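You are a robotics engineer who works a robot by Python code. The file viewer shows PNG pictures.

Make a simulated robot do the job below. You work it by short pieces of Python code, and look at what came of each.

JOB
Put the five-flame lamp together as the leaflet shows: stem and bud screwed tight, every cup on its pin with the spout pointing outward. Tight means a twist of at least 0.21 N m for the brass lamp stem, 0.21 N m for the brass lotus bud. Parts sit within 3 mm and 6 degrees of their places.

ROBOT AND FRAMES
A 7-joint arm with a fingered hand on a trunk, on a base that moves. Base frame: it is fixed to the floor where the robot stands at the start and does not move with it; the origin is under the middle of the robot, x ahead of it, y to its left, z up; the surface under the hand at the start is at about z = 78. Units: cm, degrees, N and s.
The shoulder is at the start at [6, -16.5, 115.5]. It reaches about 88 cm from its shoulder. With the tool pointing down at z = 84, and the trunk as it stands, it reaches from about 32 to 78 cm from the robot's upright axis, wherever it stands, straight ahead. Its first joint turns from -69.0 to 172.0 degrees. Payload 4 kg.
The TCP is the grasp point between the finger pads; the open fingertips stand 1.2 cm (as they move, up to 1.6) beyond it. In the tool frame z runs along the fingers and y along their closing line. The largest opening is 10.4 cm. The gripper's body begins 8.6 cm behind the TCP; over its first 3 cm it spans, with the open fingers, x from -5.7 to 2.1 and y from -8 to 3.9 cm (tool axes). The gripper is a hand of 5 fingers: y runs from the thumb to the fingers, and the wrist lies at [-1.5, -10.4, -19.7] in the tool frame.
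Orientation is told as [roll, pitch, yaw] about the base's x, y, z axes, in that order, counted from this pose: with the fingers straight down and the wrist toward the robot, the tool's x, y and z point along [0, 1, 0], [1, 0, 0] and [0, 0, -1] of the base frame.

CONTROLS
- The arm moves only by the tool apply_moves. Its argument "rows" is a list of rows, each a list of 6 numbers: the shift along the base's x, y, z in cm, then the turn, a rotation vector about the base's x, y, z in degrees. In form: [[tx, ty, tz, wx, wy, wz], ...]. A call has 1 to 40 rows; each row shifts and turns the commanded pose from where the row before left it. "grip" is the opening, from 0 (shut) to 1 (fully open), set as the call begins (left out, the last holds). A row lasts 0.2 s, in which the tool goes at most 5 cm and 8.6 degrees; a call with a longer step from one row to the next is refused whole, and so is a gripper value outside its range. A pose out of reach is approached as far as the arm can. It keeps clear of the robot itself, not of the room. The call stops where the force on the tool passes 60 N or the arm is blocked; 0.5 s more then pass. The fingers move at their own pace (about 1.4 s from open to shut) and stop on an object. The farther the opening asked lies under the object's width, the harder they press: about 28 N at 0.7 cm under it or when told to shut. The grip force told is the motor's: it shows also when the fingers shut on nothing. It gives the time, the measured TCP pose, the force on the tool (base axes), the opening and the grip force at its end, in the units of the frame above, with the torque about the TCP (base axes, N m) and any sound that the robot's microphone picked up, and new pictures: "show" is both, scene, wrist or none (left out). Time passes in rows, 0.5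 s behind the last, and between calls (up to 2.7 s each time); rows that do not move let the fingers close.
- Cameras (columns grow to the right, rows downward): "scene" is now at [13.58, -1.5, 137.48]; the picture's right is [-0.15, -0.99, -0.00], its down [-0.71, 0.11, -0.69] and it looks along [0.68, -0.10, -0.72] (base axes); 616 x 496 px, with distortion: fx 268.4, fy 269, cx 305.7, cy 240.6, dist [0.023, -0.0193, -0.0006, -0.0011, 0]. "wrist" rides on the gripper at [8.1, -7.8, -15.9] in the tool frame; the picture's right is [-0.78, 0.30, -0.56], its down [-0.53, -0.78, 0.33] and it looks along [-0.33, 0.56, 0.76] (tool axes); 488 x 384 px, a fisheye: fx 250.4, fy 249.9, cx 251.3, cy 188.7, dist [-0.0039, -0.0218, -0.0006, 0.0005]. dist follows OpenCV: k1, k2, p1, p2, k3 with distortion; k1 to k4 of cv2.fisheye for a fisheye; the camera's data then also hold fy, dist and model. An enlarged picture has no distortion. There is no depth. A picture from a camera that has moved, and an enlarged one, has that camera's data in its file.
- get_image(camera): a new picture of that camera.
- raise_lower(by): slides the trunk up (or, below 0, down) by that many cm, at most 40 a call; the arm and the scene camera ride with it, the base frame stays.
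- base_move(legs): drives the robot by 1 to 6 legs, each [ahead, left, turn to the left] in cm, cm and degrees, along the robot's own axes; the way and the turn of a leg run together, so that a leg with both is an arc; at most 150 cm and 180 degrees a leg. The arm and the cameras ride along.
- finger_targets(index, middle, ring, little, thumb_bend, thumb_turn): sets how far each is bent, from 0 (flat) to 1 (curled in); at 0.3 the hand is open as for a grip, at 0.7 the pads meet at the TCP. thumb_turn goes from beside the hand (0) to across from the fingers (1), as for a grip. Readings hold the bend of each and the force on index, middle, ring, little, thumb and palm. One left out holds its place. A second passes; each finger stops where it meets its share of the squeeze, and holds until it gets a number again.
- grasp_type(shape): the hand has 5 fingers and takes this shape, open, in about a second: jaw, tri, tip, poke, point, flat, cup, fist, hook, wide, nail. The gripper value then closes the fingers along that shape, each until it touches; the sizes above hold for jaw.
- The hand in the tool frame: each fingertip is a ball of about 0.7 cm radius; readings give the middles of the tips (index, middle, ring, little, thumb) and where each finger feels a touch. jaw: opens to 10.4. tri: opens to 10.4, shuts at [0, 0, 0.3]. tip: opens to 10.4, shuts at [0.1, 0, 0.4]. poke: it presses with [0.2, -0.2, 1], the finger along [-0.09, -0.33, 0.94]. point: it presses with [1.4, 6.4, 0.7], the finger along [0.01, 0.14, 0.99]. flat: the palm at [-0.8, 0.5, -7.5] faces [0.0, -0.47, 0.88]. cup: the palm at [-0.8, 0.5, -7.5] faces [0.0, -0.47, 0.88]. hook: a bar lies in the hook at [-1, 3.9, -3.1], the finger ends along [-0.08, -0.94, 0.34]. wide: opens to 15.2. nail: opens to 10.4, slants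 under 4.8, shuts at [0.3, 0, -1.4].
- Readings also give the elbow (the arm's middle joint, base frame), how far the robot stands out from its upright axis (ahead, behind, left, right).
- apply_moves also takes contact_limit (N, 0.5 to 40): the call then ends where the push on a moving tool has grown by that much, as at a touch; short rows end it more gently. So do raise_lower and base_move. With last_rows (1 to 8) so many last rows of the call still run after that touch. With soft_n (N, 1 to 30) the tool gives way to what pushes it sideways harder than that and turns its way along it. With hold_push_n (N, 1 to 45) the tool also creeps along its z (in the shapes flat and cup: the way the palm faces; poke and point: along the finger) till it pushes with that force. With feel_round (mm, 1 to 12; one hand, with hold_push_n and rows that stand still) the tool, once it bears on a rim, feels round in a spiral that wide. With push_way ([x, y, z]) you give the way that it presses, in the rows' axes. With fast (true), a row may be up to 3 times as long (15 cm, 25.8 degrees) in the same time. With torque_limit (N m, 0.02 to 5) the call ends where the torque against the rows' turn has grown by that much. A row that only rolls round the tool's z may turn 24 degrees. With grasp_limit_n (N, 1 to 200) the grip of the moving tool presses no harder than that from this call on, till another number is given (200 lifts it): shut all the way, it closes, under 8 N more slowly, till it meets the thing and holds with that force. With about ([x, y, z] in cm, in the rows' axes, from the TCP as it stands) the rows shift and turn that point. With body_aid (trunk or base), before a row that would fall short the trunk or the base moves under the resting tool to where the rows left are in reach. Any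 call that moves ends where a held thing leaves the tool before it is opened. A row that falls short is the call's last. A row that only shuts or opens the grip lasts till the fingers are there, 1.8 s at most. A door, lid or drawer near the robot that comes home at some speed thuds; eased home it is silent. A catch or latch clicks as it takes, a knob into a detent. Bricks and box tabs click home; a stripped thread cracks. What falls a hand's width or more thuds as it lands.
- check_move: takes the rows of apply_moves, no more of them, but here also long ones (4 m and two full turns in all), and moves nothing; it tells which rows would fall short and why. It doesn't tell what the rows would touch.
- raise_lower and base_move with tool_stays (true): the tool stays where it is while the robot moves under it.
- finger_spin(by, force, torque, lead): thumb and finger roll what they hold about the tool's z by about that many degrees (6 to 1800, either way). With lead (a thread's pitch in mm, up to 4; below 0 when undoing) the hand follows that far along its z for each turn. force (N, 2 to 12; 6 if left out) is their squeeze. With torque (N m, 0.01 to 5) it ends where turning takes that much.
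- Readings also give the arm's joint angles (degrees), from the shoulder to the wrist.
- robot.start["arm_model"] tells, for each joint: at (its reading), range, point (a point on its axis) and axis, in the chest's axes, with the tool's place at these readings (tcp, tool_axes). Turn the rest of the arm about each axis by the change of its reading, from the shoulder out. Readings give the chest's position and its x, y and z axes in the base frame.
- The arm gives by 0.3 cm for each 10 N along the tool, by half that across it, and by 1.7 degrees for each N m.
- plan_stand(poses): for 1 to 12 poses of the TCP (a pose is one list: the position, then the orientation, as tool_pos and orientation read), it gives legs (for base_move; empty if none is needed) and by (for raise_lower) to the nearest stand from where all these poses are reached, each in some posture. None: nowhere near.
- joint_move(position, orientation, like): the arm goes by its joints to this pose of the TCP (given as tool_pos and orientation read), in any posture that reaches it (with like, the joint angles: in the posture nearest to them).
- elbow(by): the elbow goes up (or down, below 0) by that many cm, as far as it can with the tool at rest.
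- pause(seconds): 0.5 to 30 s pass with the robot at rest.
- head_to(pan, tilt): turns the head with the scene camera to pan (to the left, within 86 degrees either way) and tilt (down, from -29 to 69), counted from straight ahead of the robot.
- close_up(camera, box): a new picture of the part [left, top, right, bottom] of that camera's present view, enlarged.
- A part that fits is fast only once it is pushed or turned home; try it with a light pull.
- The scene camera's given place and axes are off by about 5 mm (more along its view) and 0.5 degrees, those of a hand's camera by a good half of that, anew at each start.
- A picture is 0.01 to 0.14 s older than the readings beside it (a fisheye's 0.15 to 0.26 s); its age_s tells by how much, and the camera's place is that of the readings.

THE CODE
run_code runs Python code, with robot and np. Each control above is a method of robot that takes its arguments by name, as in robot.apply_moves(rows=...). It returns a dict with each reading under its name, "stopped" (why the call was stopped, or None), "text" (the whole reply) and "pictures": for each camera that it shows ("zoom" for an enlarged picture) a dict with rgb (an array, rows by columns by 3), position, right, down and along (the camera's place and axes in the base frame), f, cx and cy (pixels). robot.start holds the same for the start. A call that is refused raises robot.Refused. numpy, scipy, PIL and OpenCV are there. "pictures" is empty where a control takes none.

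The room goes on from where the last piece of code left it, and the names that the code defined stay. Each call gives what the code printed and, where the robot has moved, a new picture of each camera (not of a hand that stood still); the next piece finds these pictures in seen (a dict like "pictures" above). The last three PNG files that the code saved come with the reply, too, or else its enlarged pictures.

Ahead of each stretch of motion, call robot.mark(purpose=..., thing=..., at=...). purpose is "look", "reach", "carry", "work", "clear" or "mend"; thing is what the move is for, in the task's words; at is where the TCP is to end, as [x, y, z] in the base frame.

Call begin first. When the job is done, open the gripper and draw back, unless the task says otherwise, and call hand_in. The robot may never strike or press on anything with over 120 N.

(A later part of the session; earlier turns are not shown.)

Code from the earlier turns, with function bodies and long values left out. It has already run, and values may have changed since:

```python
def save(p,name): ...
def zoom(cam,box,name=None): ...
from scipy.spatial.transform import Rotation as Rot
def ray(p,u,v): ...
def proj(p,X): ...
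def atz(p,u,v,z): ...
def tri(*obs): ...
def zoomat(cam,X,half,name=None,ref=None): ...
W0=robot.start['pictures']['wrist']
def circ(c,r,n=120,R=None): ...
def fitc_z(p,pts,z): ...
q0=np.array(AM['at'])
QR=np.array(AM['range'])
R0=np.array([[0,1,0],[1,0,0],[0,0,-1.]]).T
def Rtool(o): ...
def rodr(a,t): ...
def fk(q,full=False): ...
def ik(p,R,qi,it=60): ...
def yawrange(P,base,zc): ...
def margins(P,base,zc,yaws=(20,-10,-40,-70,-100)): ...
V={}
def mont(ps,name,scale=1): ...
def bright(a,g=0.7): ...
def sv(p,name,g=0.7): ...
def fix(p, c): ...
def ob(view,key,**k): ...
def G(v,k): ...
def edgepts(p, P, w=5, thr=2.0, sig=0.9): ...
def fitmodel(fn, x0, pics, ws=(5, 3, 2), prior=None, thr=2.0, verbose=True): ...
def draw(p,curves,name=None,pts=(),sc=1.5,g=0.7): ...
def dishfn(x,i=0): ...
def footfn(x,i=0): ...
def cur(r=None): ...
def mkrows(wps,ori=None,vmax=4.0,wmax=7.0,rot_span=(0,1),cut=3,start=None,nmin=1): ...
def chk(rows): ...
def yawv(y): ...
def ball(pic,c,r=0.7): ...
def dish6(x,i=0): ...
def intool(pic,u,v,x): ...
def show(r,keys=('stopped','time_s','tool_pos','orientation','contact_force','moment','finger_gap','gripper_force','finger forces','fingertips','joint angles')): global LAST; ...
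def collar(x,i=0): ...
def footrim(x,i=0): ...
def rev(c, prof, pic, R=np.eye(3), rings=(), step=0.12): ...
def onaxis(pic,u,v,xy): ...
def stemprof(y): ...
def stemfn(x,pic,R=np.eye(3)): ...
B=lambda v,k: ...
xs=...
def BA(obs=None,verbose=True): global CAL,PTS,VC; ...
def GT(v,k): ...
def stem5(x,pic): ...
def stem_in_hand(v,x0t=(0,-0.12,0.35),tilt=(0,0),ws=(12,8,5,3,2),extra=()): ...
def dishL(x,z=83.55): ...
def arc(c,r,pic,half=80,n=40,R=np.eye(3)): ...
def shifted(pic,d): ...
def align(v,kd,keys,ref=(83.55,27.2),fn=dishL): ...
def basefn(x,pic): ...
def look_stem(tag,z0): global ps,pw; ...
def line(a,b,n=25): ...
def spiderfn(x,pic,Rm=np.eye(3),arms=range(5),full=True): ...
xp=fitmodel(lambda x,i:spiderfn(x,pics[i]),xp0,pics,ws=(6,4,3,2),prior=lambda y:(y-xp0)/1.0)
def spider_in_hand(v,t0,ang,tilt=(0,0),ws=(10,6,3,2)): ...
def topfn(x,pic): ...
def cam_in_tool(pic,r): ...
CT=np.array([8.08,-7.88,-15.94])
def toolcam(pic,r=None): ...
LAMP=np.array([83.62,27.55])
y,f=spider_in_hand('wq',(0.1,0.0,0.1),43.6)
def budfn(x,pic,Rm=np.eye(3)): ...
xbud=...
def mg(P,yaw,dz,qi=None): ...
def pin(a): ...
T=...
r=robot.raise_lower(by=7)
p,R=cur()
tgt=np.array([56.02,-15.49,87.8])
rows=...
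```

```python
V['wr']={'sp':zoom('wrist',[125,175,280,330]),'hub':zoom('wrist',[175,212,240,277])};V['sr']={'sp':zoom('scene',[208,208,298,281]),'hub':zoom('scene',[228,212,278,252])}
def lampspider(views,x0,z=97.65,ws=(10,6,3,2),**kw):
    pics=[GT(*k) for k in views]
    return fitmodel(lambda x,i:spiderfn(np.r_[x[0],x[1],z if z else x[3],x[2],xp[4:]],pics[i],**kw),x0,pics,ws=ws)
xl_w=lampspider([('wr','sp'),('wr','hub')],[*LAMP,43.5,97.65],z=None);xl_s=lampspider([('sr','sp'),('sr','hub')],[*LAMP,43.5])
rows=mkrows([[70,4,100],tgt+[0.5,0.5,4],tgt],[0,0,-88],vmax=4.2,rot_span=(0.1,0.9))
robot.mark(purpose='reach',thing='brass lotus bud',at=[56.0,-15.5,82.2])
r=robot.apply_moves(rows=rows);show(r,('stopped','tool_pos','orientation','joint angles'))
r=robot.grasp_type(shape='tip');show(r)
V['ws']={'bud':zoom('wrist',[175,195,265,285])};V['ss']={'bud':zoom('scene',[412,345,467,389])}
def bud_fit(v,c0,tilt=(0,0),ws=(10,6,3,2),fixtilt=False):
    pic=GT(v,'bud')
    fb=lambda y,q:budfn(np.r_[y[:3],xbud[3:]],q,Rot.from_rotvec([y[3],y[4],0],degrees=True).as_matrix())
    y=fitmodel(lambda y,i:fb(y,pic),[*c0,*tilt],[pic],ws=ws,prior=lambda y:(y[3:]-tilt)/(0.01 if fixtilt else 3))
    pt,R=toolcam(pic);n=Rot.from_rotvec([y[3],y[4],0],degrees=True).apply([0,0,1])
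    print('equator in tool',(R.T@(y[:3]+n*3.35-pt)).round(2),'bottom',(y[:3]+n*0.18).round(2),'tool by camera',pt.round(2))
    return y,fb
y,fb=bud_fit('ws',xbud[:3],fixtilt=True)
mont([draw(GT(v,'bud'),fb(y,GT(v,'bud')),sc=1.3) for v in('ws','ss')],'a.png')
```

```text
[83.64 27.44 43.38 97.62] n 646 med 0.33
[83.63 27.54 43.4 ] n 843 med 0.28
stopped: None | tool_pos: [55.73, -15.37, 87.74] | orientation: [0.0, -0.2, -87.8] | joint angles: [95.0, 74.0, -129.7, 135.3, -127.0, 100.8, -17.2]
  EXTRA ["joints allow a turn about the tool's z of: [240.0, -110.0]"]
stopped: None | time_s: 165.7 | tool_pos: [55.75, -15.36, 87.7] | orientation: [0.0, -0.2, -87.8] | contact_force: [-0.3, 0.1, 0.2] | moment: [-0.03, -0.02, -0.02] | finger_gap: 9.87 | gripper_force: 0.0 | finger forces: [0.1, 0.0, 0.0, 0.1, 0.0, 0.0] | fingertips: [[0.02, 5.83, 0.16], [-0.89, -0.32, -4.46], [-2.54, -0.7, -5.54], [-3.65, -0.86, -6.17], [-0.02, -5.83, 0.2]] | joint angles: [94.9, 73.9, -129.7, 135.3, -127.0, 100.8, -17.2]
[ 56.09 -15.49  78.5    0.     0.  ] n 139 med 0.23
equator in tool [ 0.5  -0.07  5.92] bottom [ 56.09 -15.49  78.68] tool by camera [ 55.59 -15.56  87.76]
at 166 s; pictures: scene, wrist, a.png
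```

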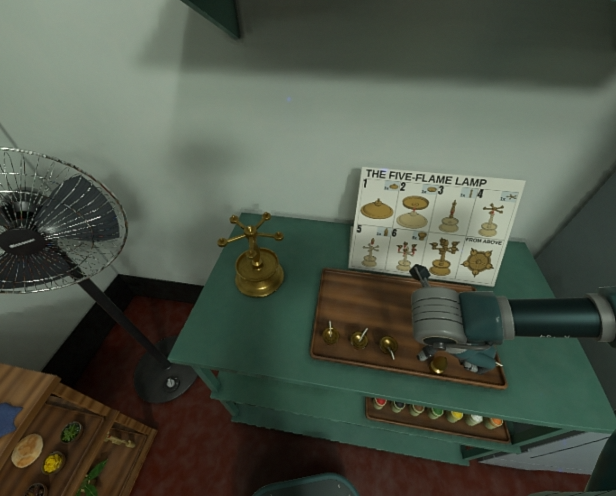

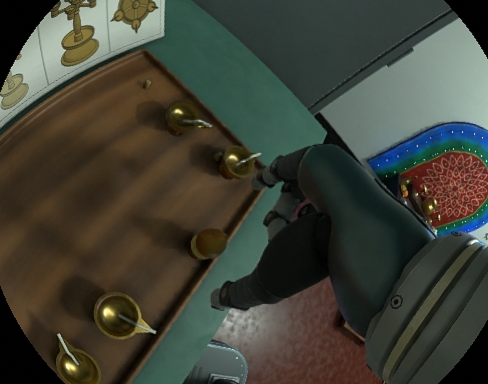

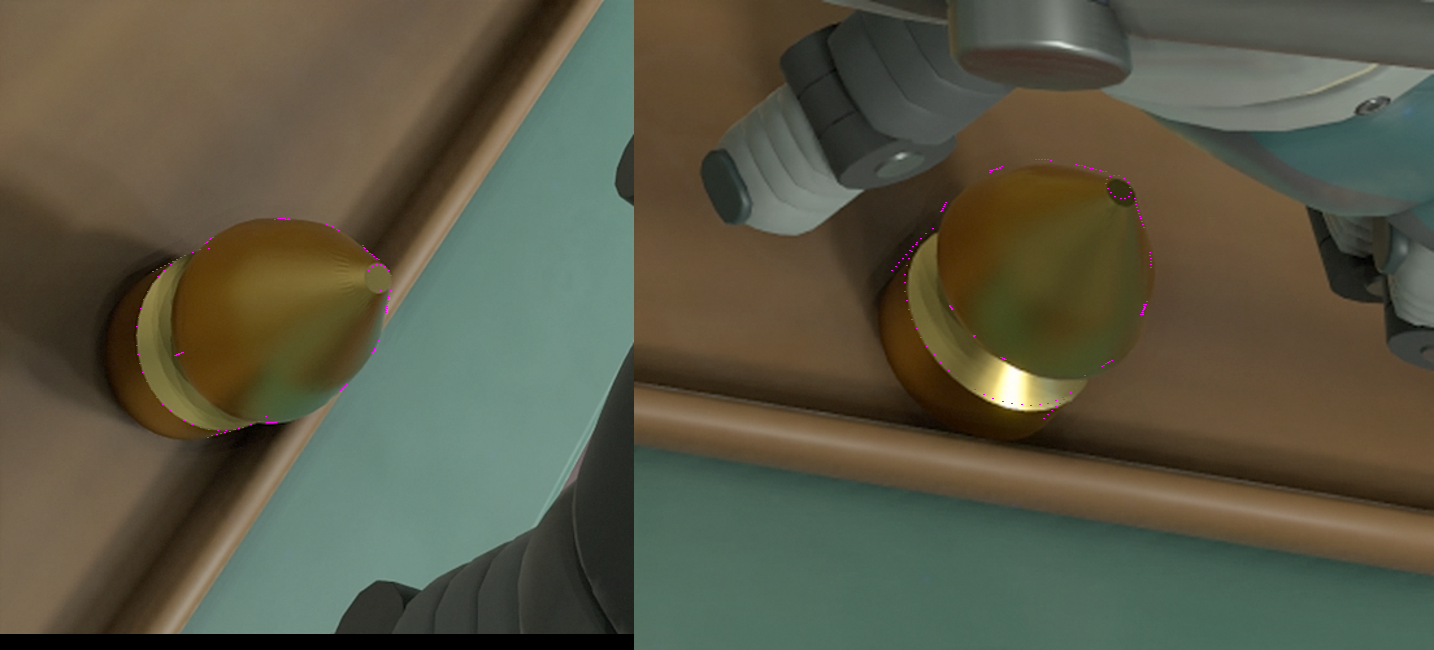

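```python
RC_T=None
def Rcam(pic):
    Rc=np.stack([pic['right'],pic['down'],pic['along']],1);u,_,vt=np.linalg.svd(Rc);return u@vt
RC_T=R0.T@Rcam(W0)   # camera axes in tool frame (start orientation is exactly 0)
def tool_from(raw):
    R=Rcam(raw)@RC_T.T;return raw['position']-R@CT,R
def in_tool(v,k,X):
    p_,R_=tool_from(V[v][k]);return R_.T@(np.array(X)-p_)
for v in ('wc','wd','we','wf','wg'):
    pic=GT(v,'stem');p_,R_=tool_from(V[v]['stem'])
    def ff(y):
        Rs=Rot.from_rotvec([y[3],y[4],0],degrees=True).as_matrix();return stemfn(np.r_[y[:3]-Rs[:,2]*12.4,xs[3:]],pic,Rs)
    yy=fitmodel(lambda y,i:ff(y),[*(p_+R_@[0,-0.1,0.15]),0,0],[pic],ws=(12,8,5,3,2),verbose=False);print(v,in_tool(v,'stem',yy[:3]).round(2))
for v,a in (('wn',39.5),('wo',39.3),('wp',43.6)):
    pics=[GT(v,'sp'),GT(v,'hub')];p_,R_=tool_from(V[v]['sp'])
    yy=fitmodel(lambda y,i:f(y,pics[i]),[*(p_+R_@[0.08,0.05,0.15]),a,0,0],pics,ws=(10,6,3,2),verbose=False);print(v,in_tool(v,'sp',yy[:3]).round(2))
print('bud',in_tool('ws','bud',y[:3]+[0,0,3.35]).round(2))
V['ws']['c3']=zoom('wrist',[85,280,165,360]);V['ws']['c45']=zoom('wrist',[155,85,270,200])
V['ss']['c12']=zoom('scene',[314,312,378,358]);V['ss']['c3']=zoom('scene',[366,326,414,365]);V['ss']['sp']=zoom('scene',[208,205,298,278])
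mont([B('ws','c3'),B('ws','c45'),B('ss','c3')],'a.png')
```

```text
wc [ 0.01 -0.19  0.26]
wd [ 0.09 -0.23  0.24]
we [ 0.06 -0.18  0.24]
wf [ 0.04 -0.19  0.21]
wg [ 0.05 -0.19  0.26]
wn [0.06 0.02 0.13]
wo [0.04 0.02 0.18]
wp [ 0.07 -0.01  0.15]
bud [0.38 0.01 5.79]
at 166 s; pictures: a.png
```

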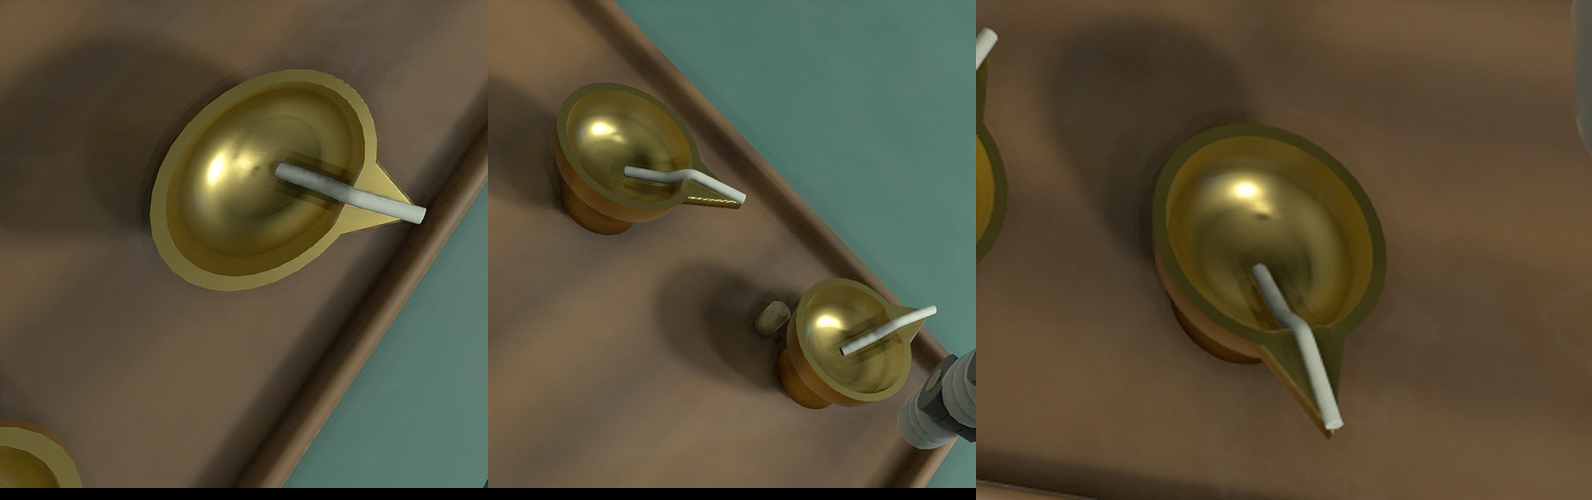

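```python
p,R=cur()
d=R@np.array([0.33,0.16,5.5])
r=robot.apply_moves(rows=mkrows([p+[d[0],d[1],-1.5],p+d],[0,0,-87.8],vmax=1.5)+[[0]*6],grip=0.42);show(r)
V['wt']={'bud':zoom('wrist',[190,185,290,285])}
y,fb=bud_fit('wt',y[:3],fixtilt=True);print(in_tool('wt','bud',y[:3]+[0,0,3.35]).round(2))
draw(GT('wt','bud'),fb(y,GT('wt','bud')),'a.png');
```

```text
stopped: None | time_s: 167.4 | tool_pos: [56.34, -15.73, 82.35] | orientation: [0.1, -0.2, -87.8] | contact_force: [0.3, -0.7, 1.1] | moment: [0.0, 0.03, 0.03] | finger_gap: 4.32 | gripper_force: 0.1 | finger forces: [0.1, 0.1, 0.1, 0.0, 0.0, 0.1] | fingertips: [[-0.02, 2.8, 0.34], [-0.83, -0.41, -4.7], [-2.54, -0.7, -5.54], [-3.64, -0.77, -6.16], [0.0, -3.0, 0.39]] | joint angles: [84.6, 70.1, -128.4, 128.6, -132.4, 94.9, -14.3]
  EXTRA ["joints allow a turn about the tool's z of: [220.0, -40.0]"]
[ 56.06 -15.48  78.38   0.     0.  ] n 142 med 0.24
equator in tool [ 0.06 -0.51  0.66] bottom [ 56.06 -15.48  78.56] tool by camera [ 56.02 -15.99  82.4 ]
[-0.04 -0.39  0.53]
at 167 s; pictures: scene, wrist, a.png
```

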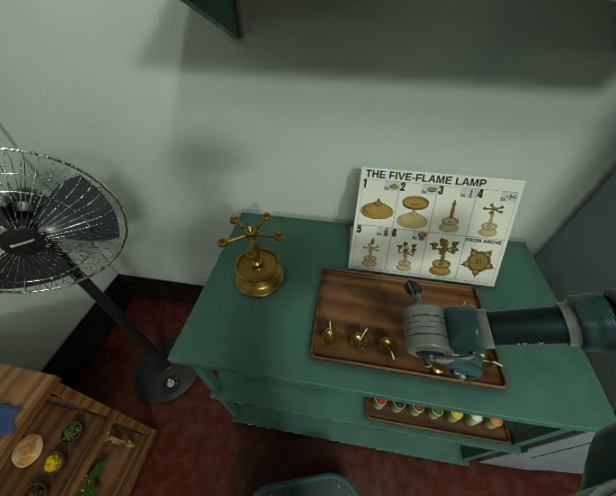

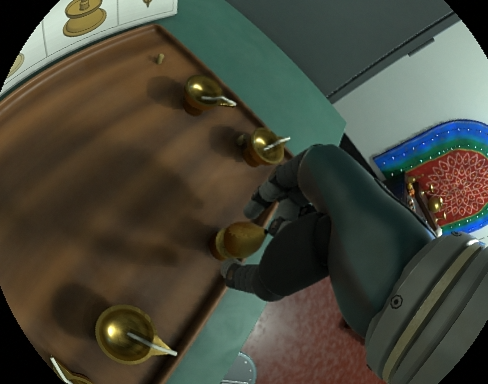

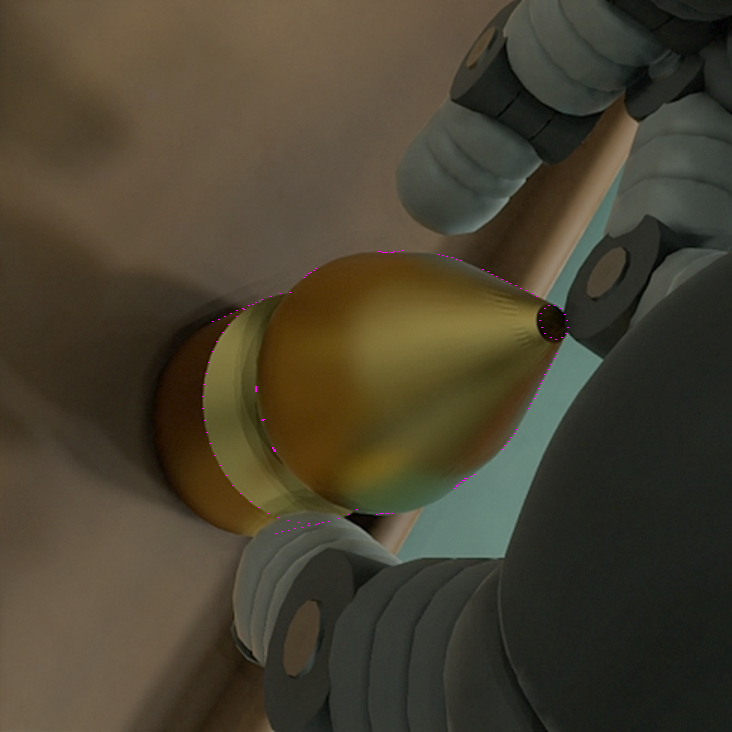

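```python
p,R=cur()
d=R@np.array([-0.06,-0.2,0.25])
r=robot.apply_moves(rows=[[*d,0,0,0]]);show(r,('tool_pos',))
r=robot.apply_moves(rows=[[0]*6]*7,grip=0.0,grasp_limit_n=12);show(r)
V['wu']={'bud':zoom('wrist',[190,185,290,285])}
y,fb=bud_fit('wu',y[:3]);n=Rot.from_rotvec([y[3],y[4],0],degrees=True).apply([0,0,1]);print(in_tool('wu','bud',y[:3]+n*3.35).round(2))
draw(GT('wu','bud'),fb(y,GT('wu','bud')),'a.png');
```

```text
tool_pos: [56.22, -15.71, 82.17]
  EXTRA ["joints allow a turn about the tool's z of: [220.0, -40.0]"]
stopped: None | time_s: 171.3 | tool_pos: [56.23, -15.7, 82.14] | orientation: [0.1, -0.2, -87.8] | contact_force: [-0.5, -0.5, 4.5] | moment: [0.0, -0.02, -0.02] | finger_gap: 2.43 | gripper_force: 12.0 | finger forces: [12.3, 0.0, 0.1, 0.1, 12.0, 0.0] | fingertips: [[-0.06, 1.94, 0.4], [-0.87, -0.3, -5.81], [-2.53, -0.57, -6.47], [-3.72, -0.59, -7.07], [0.05, -1.94, 0.29]] | joint angles: [84.1, 69.6, -128.4, 128.5, -132.5, 94.8, -13.7]
  EXTRA ['mean force: [-0.06, -0.06, 1.06]', 'touch: [[0.14, 1.47, 0.38], -, -, -, [0.02, -1.49, 0.36]]', "joints allow a turn about the tool's z of: [220.0, -40.0]"]
[ 56.03 -15.69  78.23   0.19  -0.45] n 125 med 0.35
equator in tool [ 0.04 -0.14  0.71] bottom [ 56.03 -15.69  78.41] tool by camera [ 55.96 -15.84  82.3 ]
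[-0.05 -0.09  0.61]
at 171 s; pictures: scene, wrist, a.png
```

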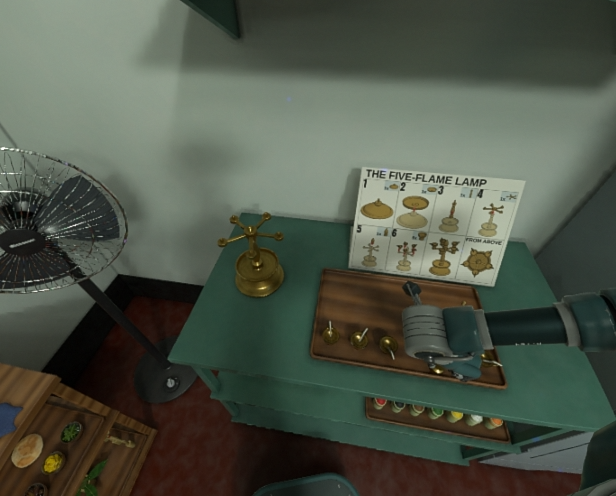

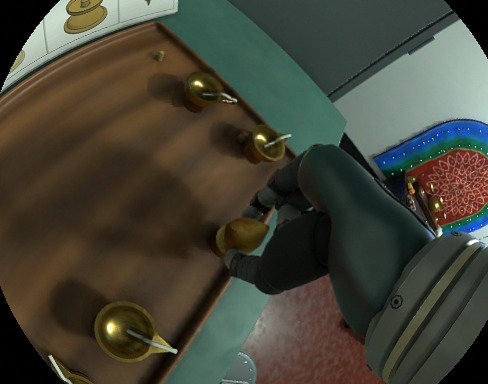

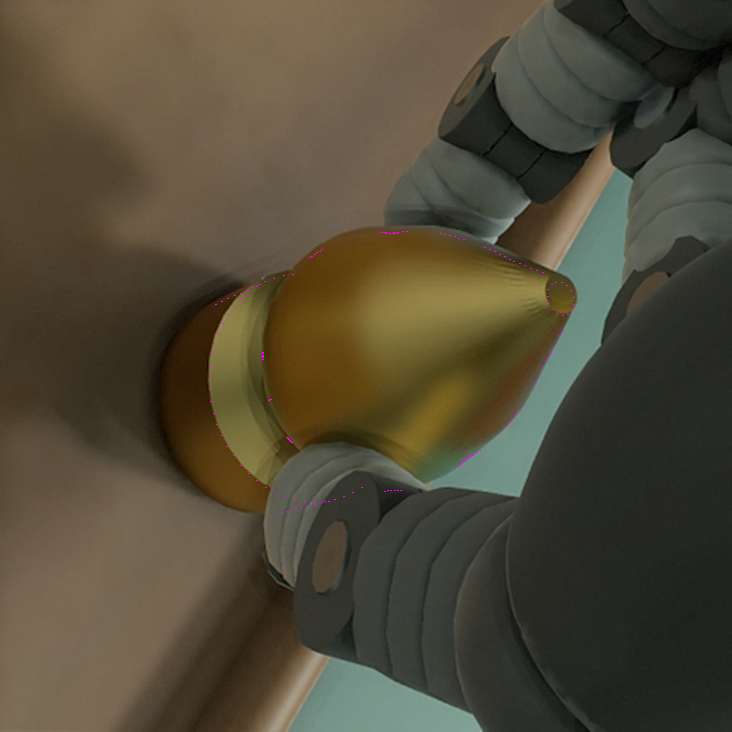

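```python
robot.mark(purpose='carry',thing='brass lotus bud',at=[83.7,27.5,101.6])
r=robot.apply_moves(rows=[[0,0,0.2,0,0,0],[0,0,0.5,0,0,0],[0,0,0.5,0,0,0]]+[[0]*6]*1);show(r)
def bud_hand(v,t=(0.03,-0.15,0.4),tilt=(0,0)):
    V.setdefault(v,{})['bud']=zoom('wrist',[190,185,290,285])
    p_,R_=tool_from(V[v]['bud']);n=Rot.from_rotvec([*tilt,0],degrees=True).apply([0,0,1])
    pic=GT(v,'bud')
    fb=lambda y,q:budfn(np.r_[y[:3],xbud[3:]],q,Rot.from_rotvec([y[3],y[4],0],degrees=True).as_matrix())
    def pri(y):
        n=Rot.from_rotvec([y[3],y[4],0],degrees=True).apply([0,0,1]);return (R_.T@(y[:3]+n*3.35-p_)-t)[:2]/0.03
    y=fitmodel(lambda y,i:fb(y,pic),[*(p_+R_@t-n*3.35),*tilt],[pic],ws=(12,8,5,3,2),prior=pri)
    n=Rot.from_rotvec([y[3],y[4],0],degrees=True).apply([0,0,1])
    print('equator in tool',in_tool(v,'bud',y[:3]+n*3.35).round(2),'bottom in tool',in_tool(v,'bud',y[:3]+n*0.18).round(2),'bottom',(y[:3]+n*.18).round(2))
    return y,fb
y,fb=bud_hand('wv');draw(GT('wv','bud'),fb(y,GT('wv','bud')),'a.png');
```

```text
stopped: None | time_s: 172.3 | tool_pos: [56.06, -15.52, 83.19] | orientation: [0.0, -0.2, -87.7] | contact_force: [-0.5, 0.1, -1.5] | moment: [0.02, -0.05, -0.02] | finger_gap: 2.41 | gripper_force: 12.0 | finger forces: [10.2, 0.1, 0.0, 0.0, 10.2, 0.1] | fingertips: [[-0.06, 1.94, 0.4], [-0.87, -0.3, -5.81], [-2.53, -0.57, -6.47], [-3.72, -0.59, -7.07], [0.05, -1.94, 0.29]] | joint angles: [85.3, 70.7, -127.8, 130.0, -131.8, 96.2, -14.6]
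  EXTRA ['touch: [[0.11, 1.52, 0.45], -, -, -, [-0.1, -1.48, 0.42]]', "joints allow a turn about the tool's z of: [220.0, -40.0]"]
[ 56.12 -15.43  79.57   0.23   0.17] n 143 med 0.23
equator in tool [ 0.1  -0.17  0.34] bottom in tool [ 0.09 -0.2   3.51] bottom [ 56.12 -15.43  79.75]
at 172 s; pictures: scene, wrist, a.png
```

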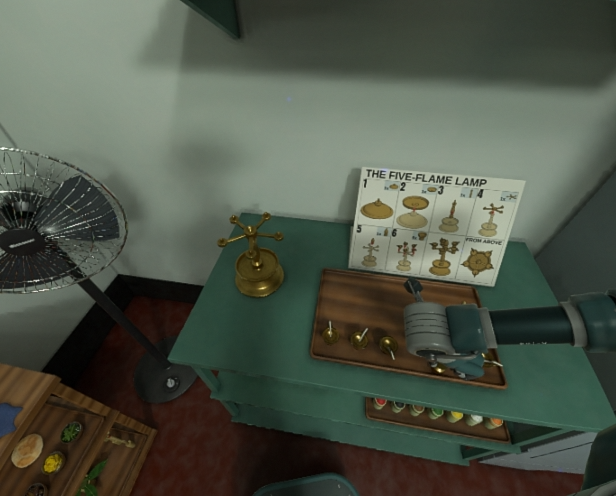

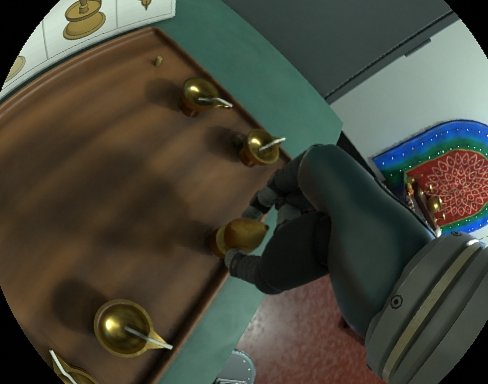

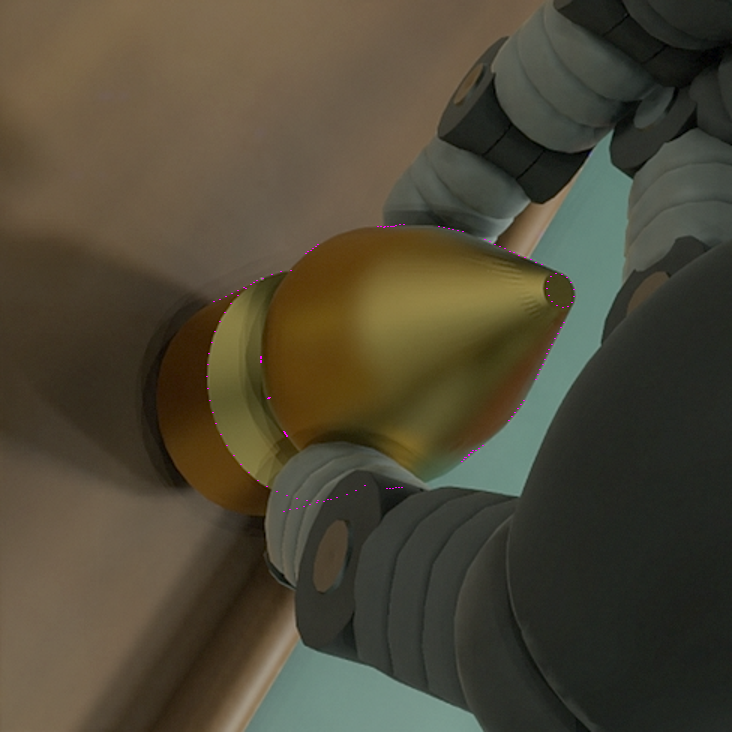

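```python
def here(v=None):
    raw=robot.get_image(camera='wrist')['pictures']['wrist'];return tool_from(raw)
LAMP=np.array([83.63,27.5])
p,R=here();print(p)
Rt=Rtool([0,0,5]);bt=np.array([0.09,-0.2,3.51])
tgt=np.r_[LAMP,98.78+0.6]-Rt@bt
rows=mkrows([p+[0,0,6],[70,-2,101],tgt+[-0.8,-2,3.5],tgt],Rt,vmax=4.0,rot_span=(0.15,0.92),start=(p,R));c=chk(rows)
print((p+np.cumsum(np.array(rows),0)[:,:3]).round(1).tolist())
if 'every row is in reach' in c['text']:
    r=robot.apply_moves(rows=rows+[[0]*6]);show(r)
    y,fb=bud_hand('ww',(0.08,-0.17,0.34))
    V['ww']['sp']=zoom('wrist',[130,160,310,340]);V['sw']={'sp':zoom('scene',[208,195,298,268]),'bud':zoom('scene',[222,198,274,240])}
    mont([draw(GT(v,'bud'),fb(y,GT(v,'bud')),sc=1.3) for v in('ww','sw')],'a.png')
```

```text
[ 56.03492952 -15.60907523  83.26127316]
20 rows; every row is in reach
fingertips at the last pose, as now bent (base frame): [[85.9, 27.7, 102.4], [83.8, 26.6, 108.7], [83.8, 25.0, 109.4], [83.8, 23.8, 110.0], [82.0, 27.4, 102.6]]
[[56.0, -15.6, 84.0], [56.1, -15.6, 86.1], [57.1, -14.6, 89.0], [58.9, -12.8, 91.3], [61.0, -10.8, 93.4], [63.1, -8.7, 95.2], [65.2, -6.5, 96.9], [67.2, -4.0, 98.4], [69.1, -1.4, 99.7], [70.9, 1.4, 100.9], [72.7, 4.2, 101.8], [74.3, 7.2, 102.7], [75.8, 10.3, 103.4], [77.3, 13.4, 104.0], [78.8, 16.5, 104.6], [80.3, 19.6, 105.0], [81.8, 22.8, 105.3], [83.1, 25.8, 105.0], [83.7, 27.1, 103.5], [83.8, 27.4, 102.9]]
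stopped: None | time_s: 176.7 | tool_pos: [84.03, 27.39, 102.86] | orientation: [0.2, 0.5, 5.0] | contact_force: [0.7, 0.4, -1.5] | moment: [-0.01, -0.03, 0.01] | finger_gap: 2.4 | gripper_force: 11.7 | finger forces: [9.8, 0.0, 0.1, 0.1, 9.8, 0.0] | fingertips: [[0.05, 1.81, 0.33], [-0.87, -0.3, -5.81], [-2.54, -0.4, -6.57], [-3.72, -0.59, -7.07], [0.13, -1.87, 0.25]] | joint angles: [99.6, 16.5, -102.6, 84.6, -115.9, 70.1, -102.3]
  EXTRA ['touch: [[0.17, 1.43, 0.57], -, -, -, [0.04, -1.39, 0.42]]', "joints allow a turn about the tool's z of: [90.0, -50.0]"]
[83.81 27.61 99.03 -0.24  1.25] n 136 med 0.29
equator in tool [ 0.21 -0.2   0.32] bottom in tool [ 0.2  -0.24  3.49] bottom [83.81 27.61 99.21]
at 177 s; pictures: scene, wrist, a.png
```

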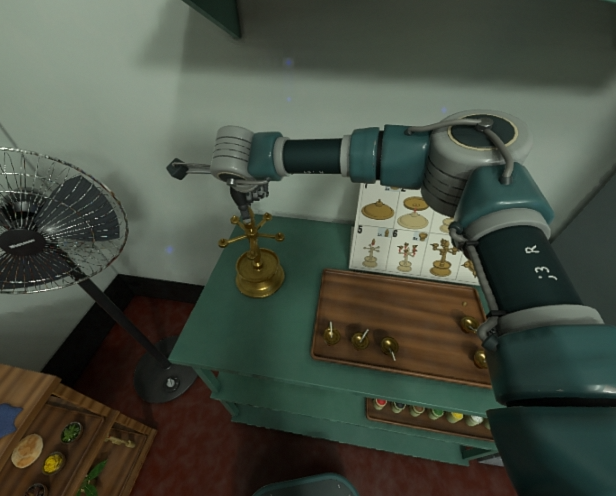

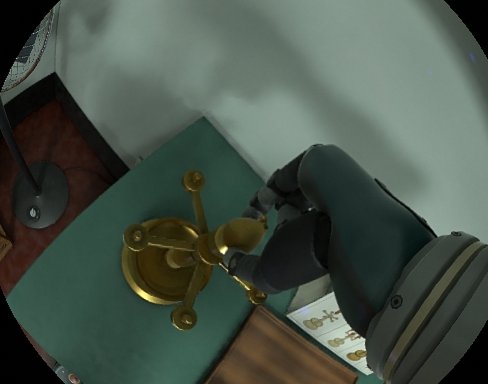

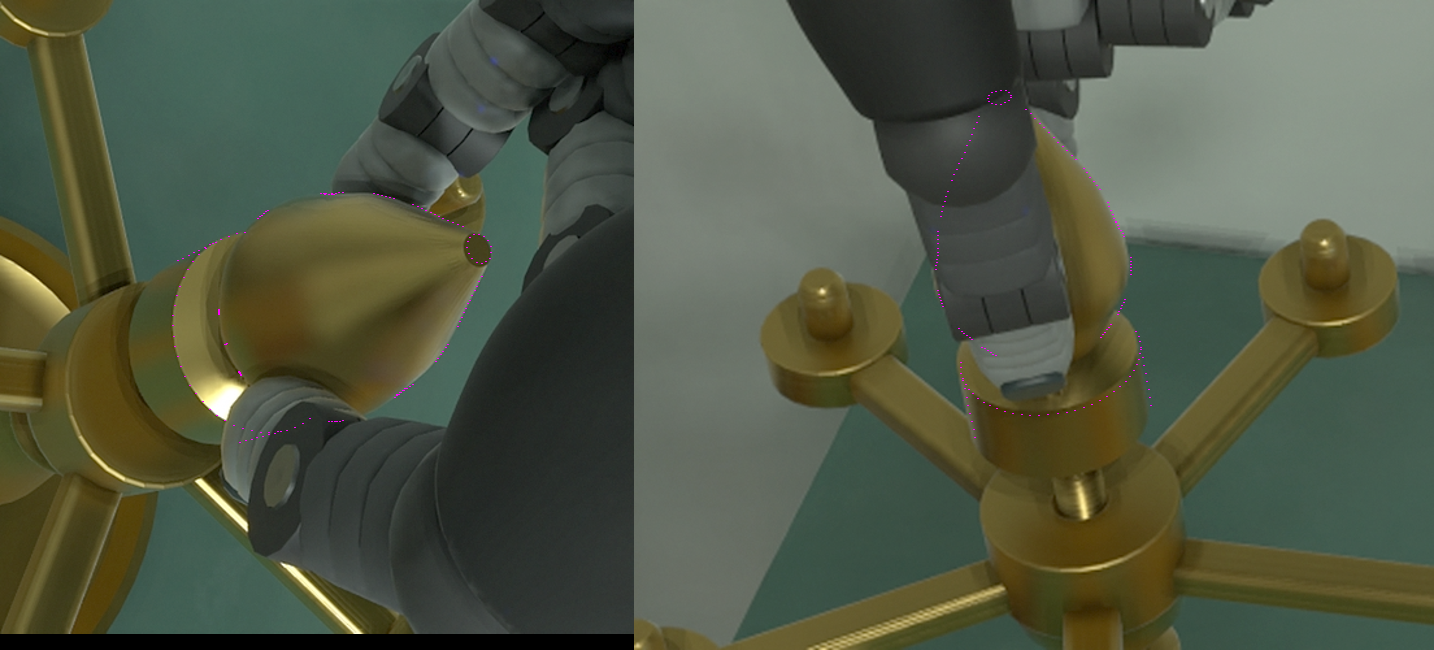

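```python
def aligned(v,kfit,keys,ang,ref=None,verbose=True):
    ref=LAMP if ref is None else ref
    x=lampspider([(v,k) for k in kfit],[*ref,ang],z=97.62,ws=(8,5,3,2))
    return [shifted(GT(v,k),np.array(ref)-x[:2]) for k in keys],x
def budbase(x,pic): return [arc([x[0],x[1],x[2]+1.4],1.39,pic,100),arc([x[0],x[1],x[2]],1.39,pic,70)]
def look_bud(tag,c0):
    (qw,),_=aligned('w'+tag,['sp'],['bud'],ANG);(qs,),_=aligned('s'+tag,['sp'],['bud'],ANG)
    best=[fitmodel(lambda x,i:budbase([x[0],x[1],c0[2]],q),c0[:2],[q],ws=(12,8,5,3,2)) for q in (qw,qs)]
    X,e=tri((qw,*proj(qw,[*best[0],c0[2]])[0]),(qs,*proj(qs,[*best[1],c0[2]])[0]));print('bud base',X,e,'offset',(X[:2]-LAMP).round(2))
    mont([draw(q,budbase([*b,c0[2]],q),sc=1.3) for q,b in zip((qw,qs),best)],'a.png');return X
ANG=43.4
X=look_bud('w',[83.81,27.63,99.25])
```

```text
[83.6  27.59 43.55] n 395 med 0.67
[83.71 27.56 43.43] n 482 med 0.27
[83.85 27.55] n 71 med 0.26
[83.83 27.61] n 76 med 0.26
bud base [83.81 27.58 99.29] [0.02, 0.02] offset [0.18 0.08]
at 177 s; pictures: a.png
```

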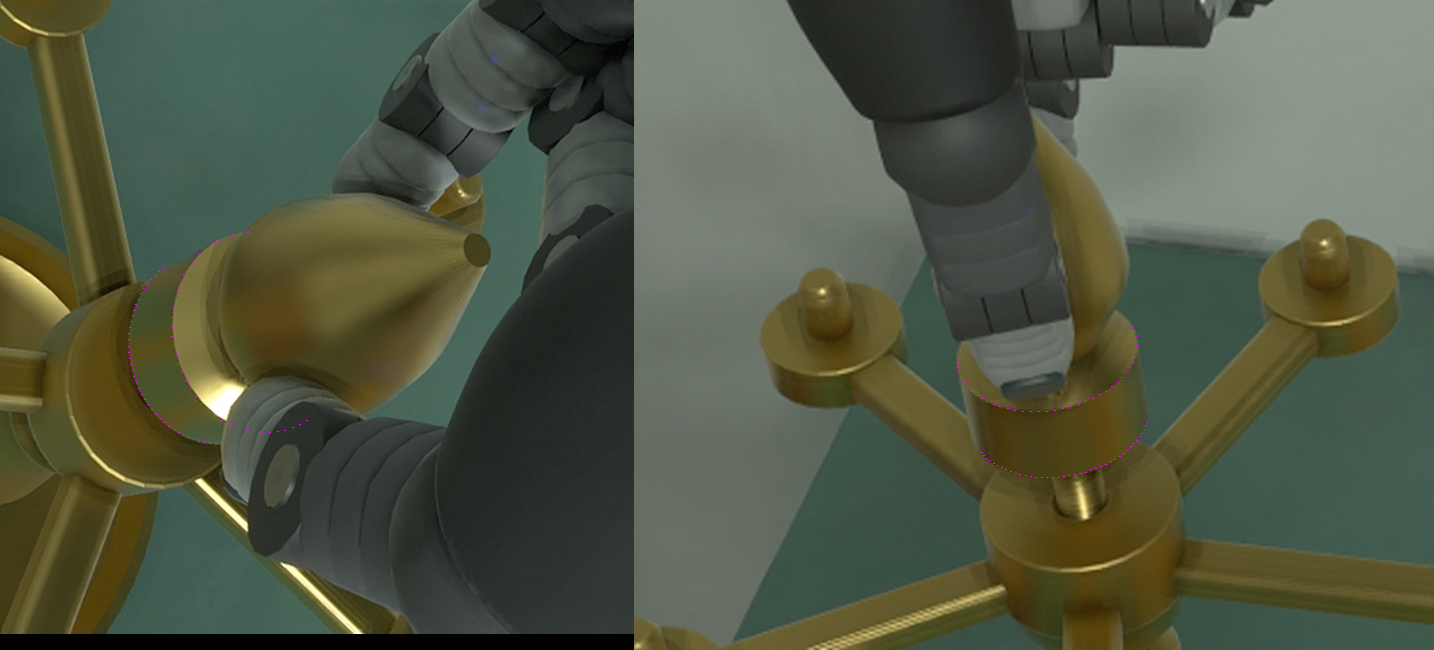

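```python
rows=[[-0.18,-0.08,-0.1,0,-0.8,0],[0,0,-0.1,0,0,0]]+[[0,0,-0.15,0,0,0]]*10
r=robot.apply_moves(rows=rows,contact_limit=4,about=[0,0,-3.5]);show(r)
def shots(tag):
    V.setdefault('w'+tag,{}).update(sp=zoom('wrist',[130,150,320,340]),bud=zoom('wrist',[190,185,290,285]));V['s'+tag]={'sp':zoom('scene',[208,195,298,268]),'bud':zoom('scene',[222,200,274,242])}
shots('x');p,R=tool_from(V['wx']['bud']);print(p)
X=look_bud('x',[*LAMP,p[2]-3.45])
```

```text
stopped: stopped in row 11: the force on the tool changed by as much as was asked; the commanded pose now lies on the row's line, as far along as the tool got | time_s: 179.3 | tool_pos: [83.76, 27.31, 101.85] | orientation: [0.0, -0.2, 4.7] | contact_force: [-0.5, -2.0, -0.2] | moment: [-0.01, -0.01, -0.01] | finger_gap: 2.35 | gripper_force: 11.8 | finger forces: [10.2, 0.0, 0.0, 0.0, 11.2, 0.0] | fingertips: [[0.05, 1.81, 0.33], [-0.87, -0.3, -5.81], [-2.54, -0.4, -6.57], [-3.72, -0.59, -7.07], [0.02, -1.88, 0.29]] | joint angles: [98.9, 16.6, -103.5, 85.8, -118.1, 69.6, -100.2]
  EXTRA ['touch: [[0.14, 1.35, 0.52], -, -, -, [-0.01, -1.43, 0.4]]', "joints allow a turn about the tool's z of: [90.0, -50.0]", "stopped in row 11: the force on the tool changed by as much as was asked; the commanded pose now lies on the row's line, as far along as the tool got"]
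[ 83.8162798   27.55967634 101.79802694]
[83.62 27.61 43.62] n 438 med 0.4
[83.72 27.56 43.43] n 473 med 0.26
[83.58 27.54] n 72 med 0.02
[83.45 27.42] n 79 med 0.02
bud base [83.66 27.47 98.15] [0.0, 0.0] offset [ 0.03 -0.03]
at 179 s; pictures: scene, wrist, a.png
```

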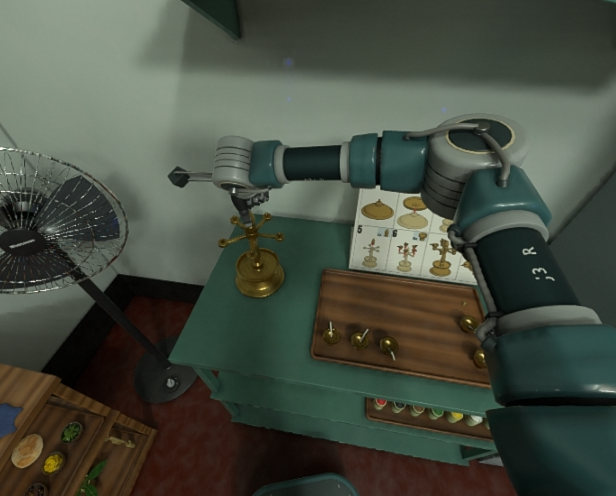

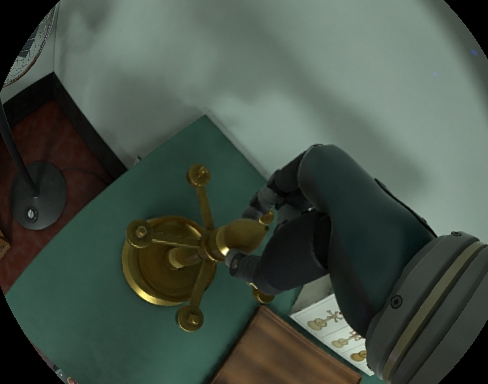

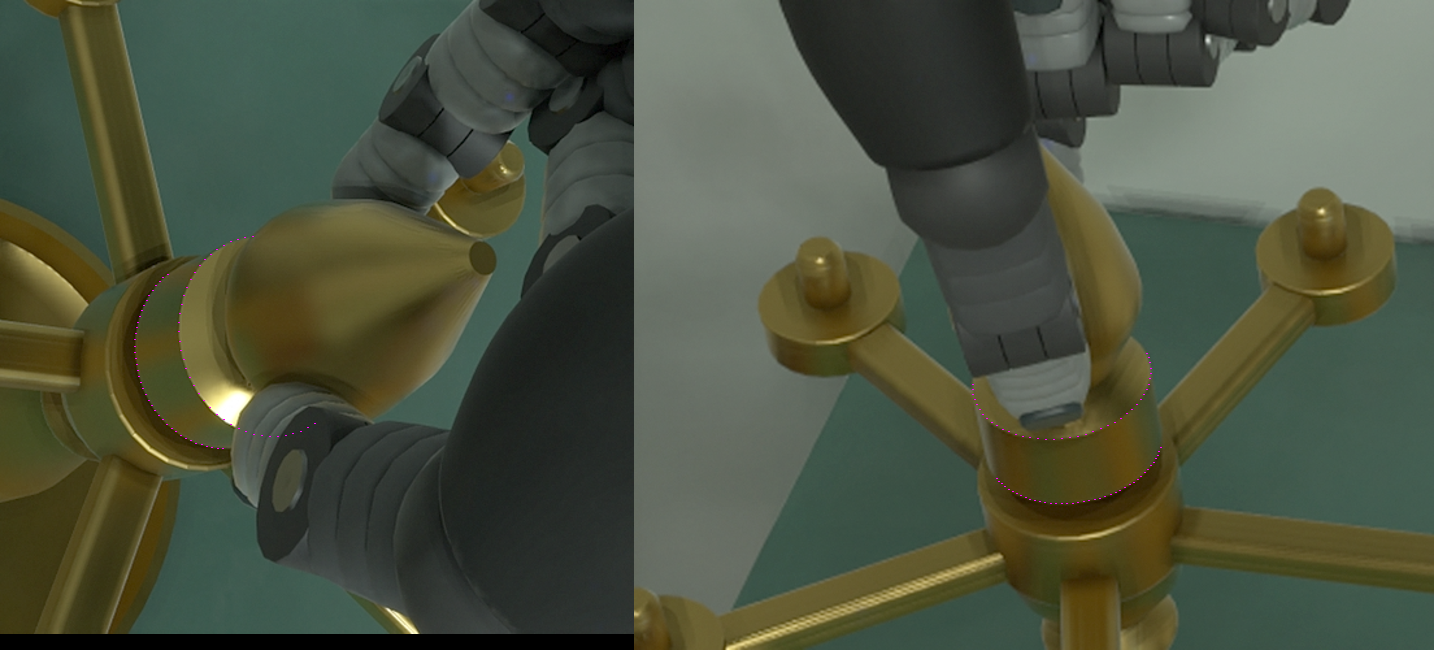

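```python
robot.mark(purpose='work',thing='brass lotus bud',at=[83.7,27.4,101.2])
r=robot.finger_spin(by=1250,force=7,lead=1.8);show(r)
shots('y');p,R=tool_from(V['wy']['bud']);print(p)
X=look_bud('y',[*LAMP,97.7])
```

```text
stopped: None | time_s: 248.9 | tool_pos: [83.84, 27.55, 101.26] | orientation: [0.4, -0.1, -32.7] | contact_force: [0.8, -0.5, -0.1] | moment: [0.04, 0.01, 0.02] | finger_gap: 3.75 | gripper_force: 0.1 | finger forces: [0.1, 0.0, 0.1, 0.0, 0.0, 0.0] | fingertips: [[0.03, 2.49, 0.38], [-0.88, -0.41, -4.83], [-2.42, -0.69, -5.6], [-3.75, -0.81, -6.28], [-0.14, -2.54, 0.26]] | joint angles: [97.7, 5.0, -103.5, 73.3, -114.5, 91.4, -71.0]
  EXTRA ['mean force: [-0.06, -0.38, 0.66]', 'fingers rolled: 1250.0', 'strokes: 31']
[ 83.7361138   27.59106219 101.55811774]
[83.61 27.53 41.98] n 430 med 0.47
[83.71 27.56 41.99] n 442 med 0.44
[83.69 27.49] n 76 med 0.22
[83.61 27.46] n 77 med 0.21
bud base [83.69 27.47 97.64] [0.01, 0.01] offset [ 0.06 -0.03]
at 249 s; pictures: scene, wrist, a.png
```

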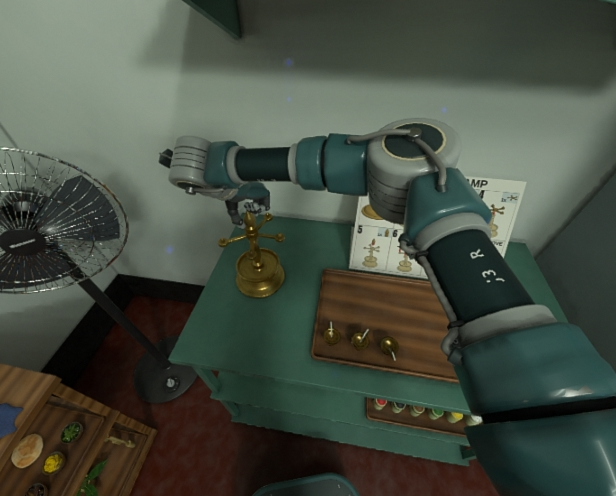

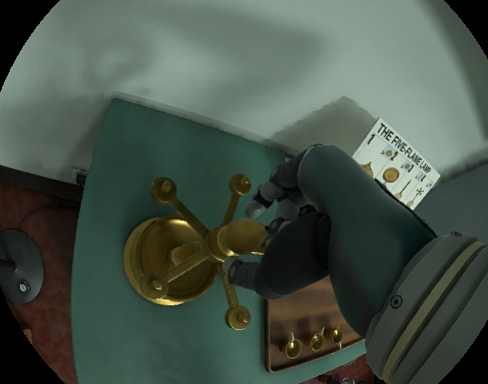

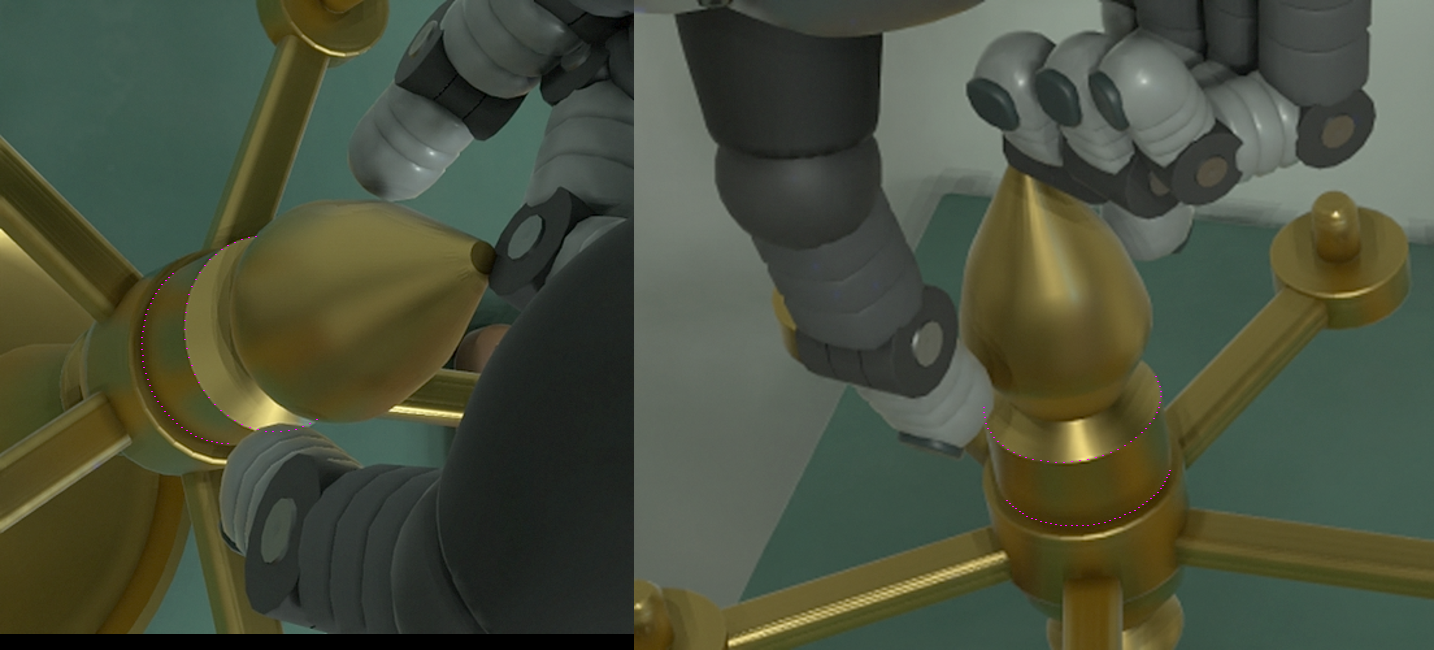

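```python
p,R=cur()
d=R@np.array([-0.15,0.14,0.35])
r=robot.apply_moves(rows=[[*d,0,0,0]]);show(r,('tool_pos','contact_force'))
r=robot.apply_moves(rows=[[0]*6]*8,grip=0.0,grasp_limit_n=200);show(r)
```

```text
tool_pos: [83.94, 27.38, 101.01] | contact_force: [0.7, 0.1, 0.8]
  EXTRA ["joints allow a turn about the tool's z of: [60.0, -80.0]"]
stopped: None | time_s: 252.4 | tool_pos: [83.92, 27.34, 100.98] | orientation: [0.4, 0.0, -32.8] | contact_force: [-0.4, 0.3, 0.5] | moment: [0.05, 0.04, 0.0] | finger_gap: 2.22 | gripper_force: 27.6 | finger forces: [25.8, 0.0, 0.1, 0.0, 26.3, 0.0] | fingertips: [[0.03, 1.65, 0.43], [-0.81, -0.18, -5.91], [-2.56, -0.42, -6.53], [-3.73, -0.62, -7.14], [-0.02, -2.05, 0.19]] | joint angles: [97.4, 5.3, -103.7, 73.5, -114.7, 91.1, -70.9]
  EXTRA ['mean force: [-0.13, 0.02, 0.05]', 'touch: [[0.08, 1.4, 0.35], -, -, -, [-0.07, -1.55, 0.26]]', "joints allow a turn about the tool's z of: [60.0, -80.0]"]
at 252 s; pictures: scene, wrist
```

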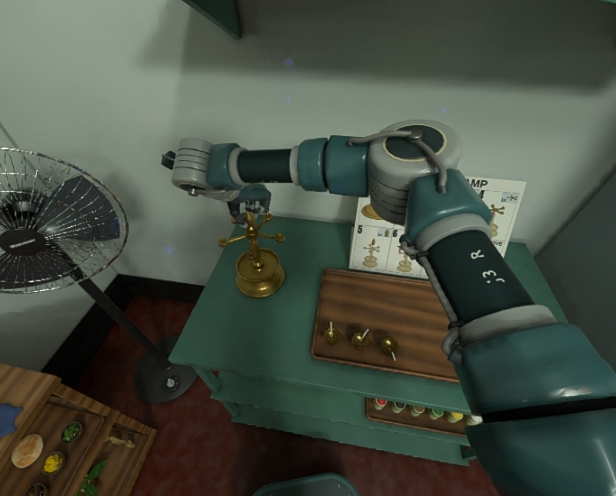

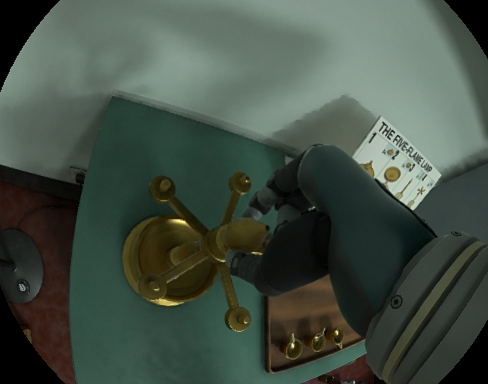

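```python
p,R=cur()
r=robot.apply_moves(rows=[[0,0,0,0,0,-2.0]]*21,torque_limit=0.30,about=(R@np.array([0.0,-0.12,0])).tolist());show(r)
```

```text
stopped: stopped in row 10: the torque grew by the amount asked; the commanded pose is now the measured one | time_s: 255.7 | tool_pos: [83.97, 27.39, 101.02] | orientation: [0.2, -0.2, -50.0] | contact_force: [-1.5, -1.4, 0.8] | moment: [-0.01, 0.01, 0.33] | finger_gap: 2.12 | gripper_force: 28.3 | finger forces: [28.4, 0.0, 0.0, 0.0, 27.7, 0.1] | fingertips: [[0.19, 1.65, 0.41], [-0.81, -0.18, -5.91], [-2.53, -0.41, -6.5], [-3.73, -0.62, -7.14], [-0.18, -2.05, 0.16]] | joint angles: [96.1, -0.7, -103.1, 63.1, -111.1, 99.5, -60.9]
  EXTRA ['touch: [[0.07, 1.39, 0.38], -, -, -, [-0.16, -1.45, 0.3]]', "joints allow a turn about the tool's z of: [40.0, -100.0]", 'stopped in row 10: the torque grew by the amount asked; the commanded pose is now the measured one']
at 256 s; pictures: scene, wrist
```

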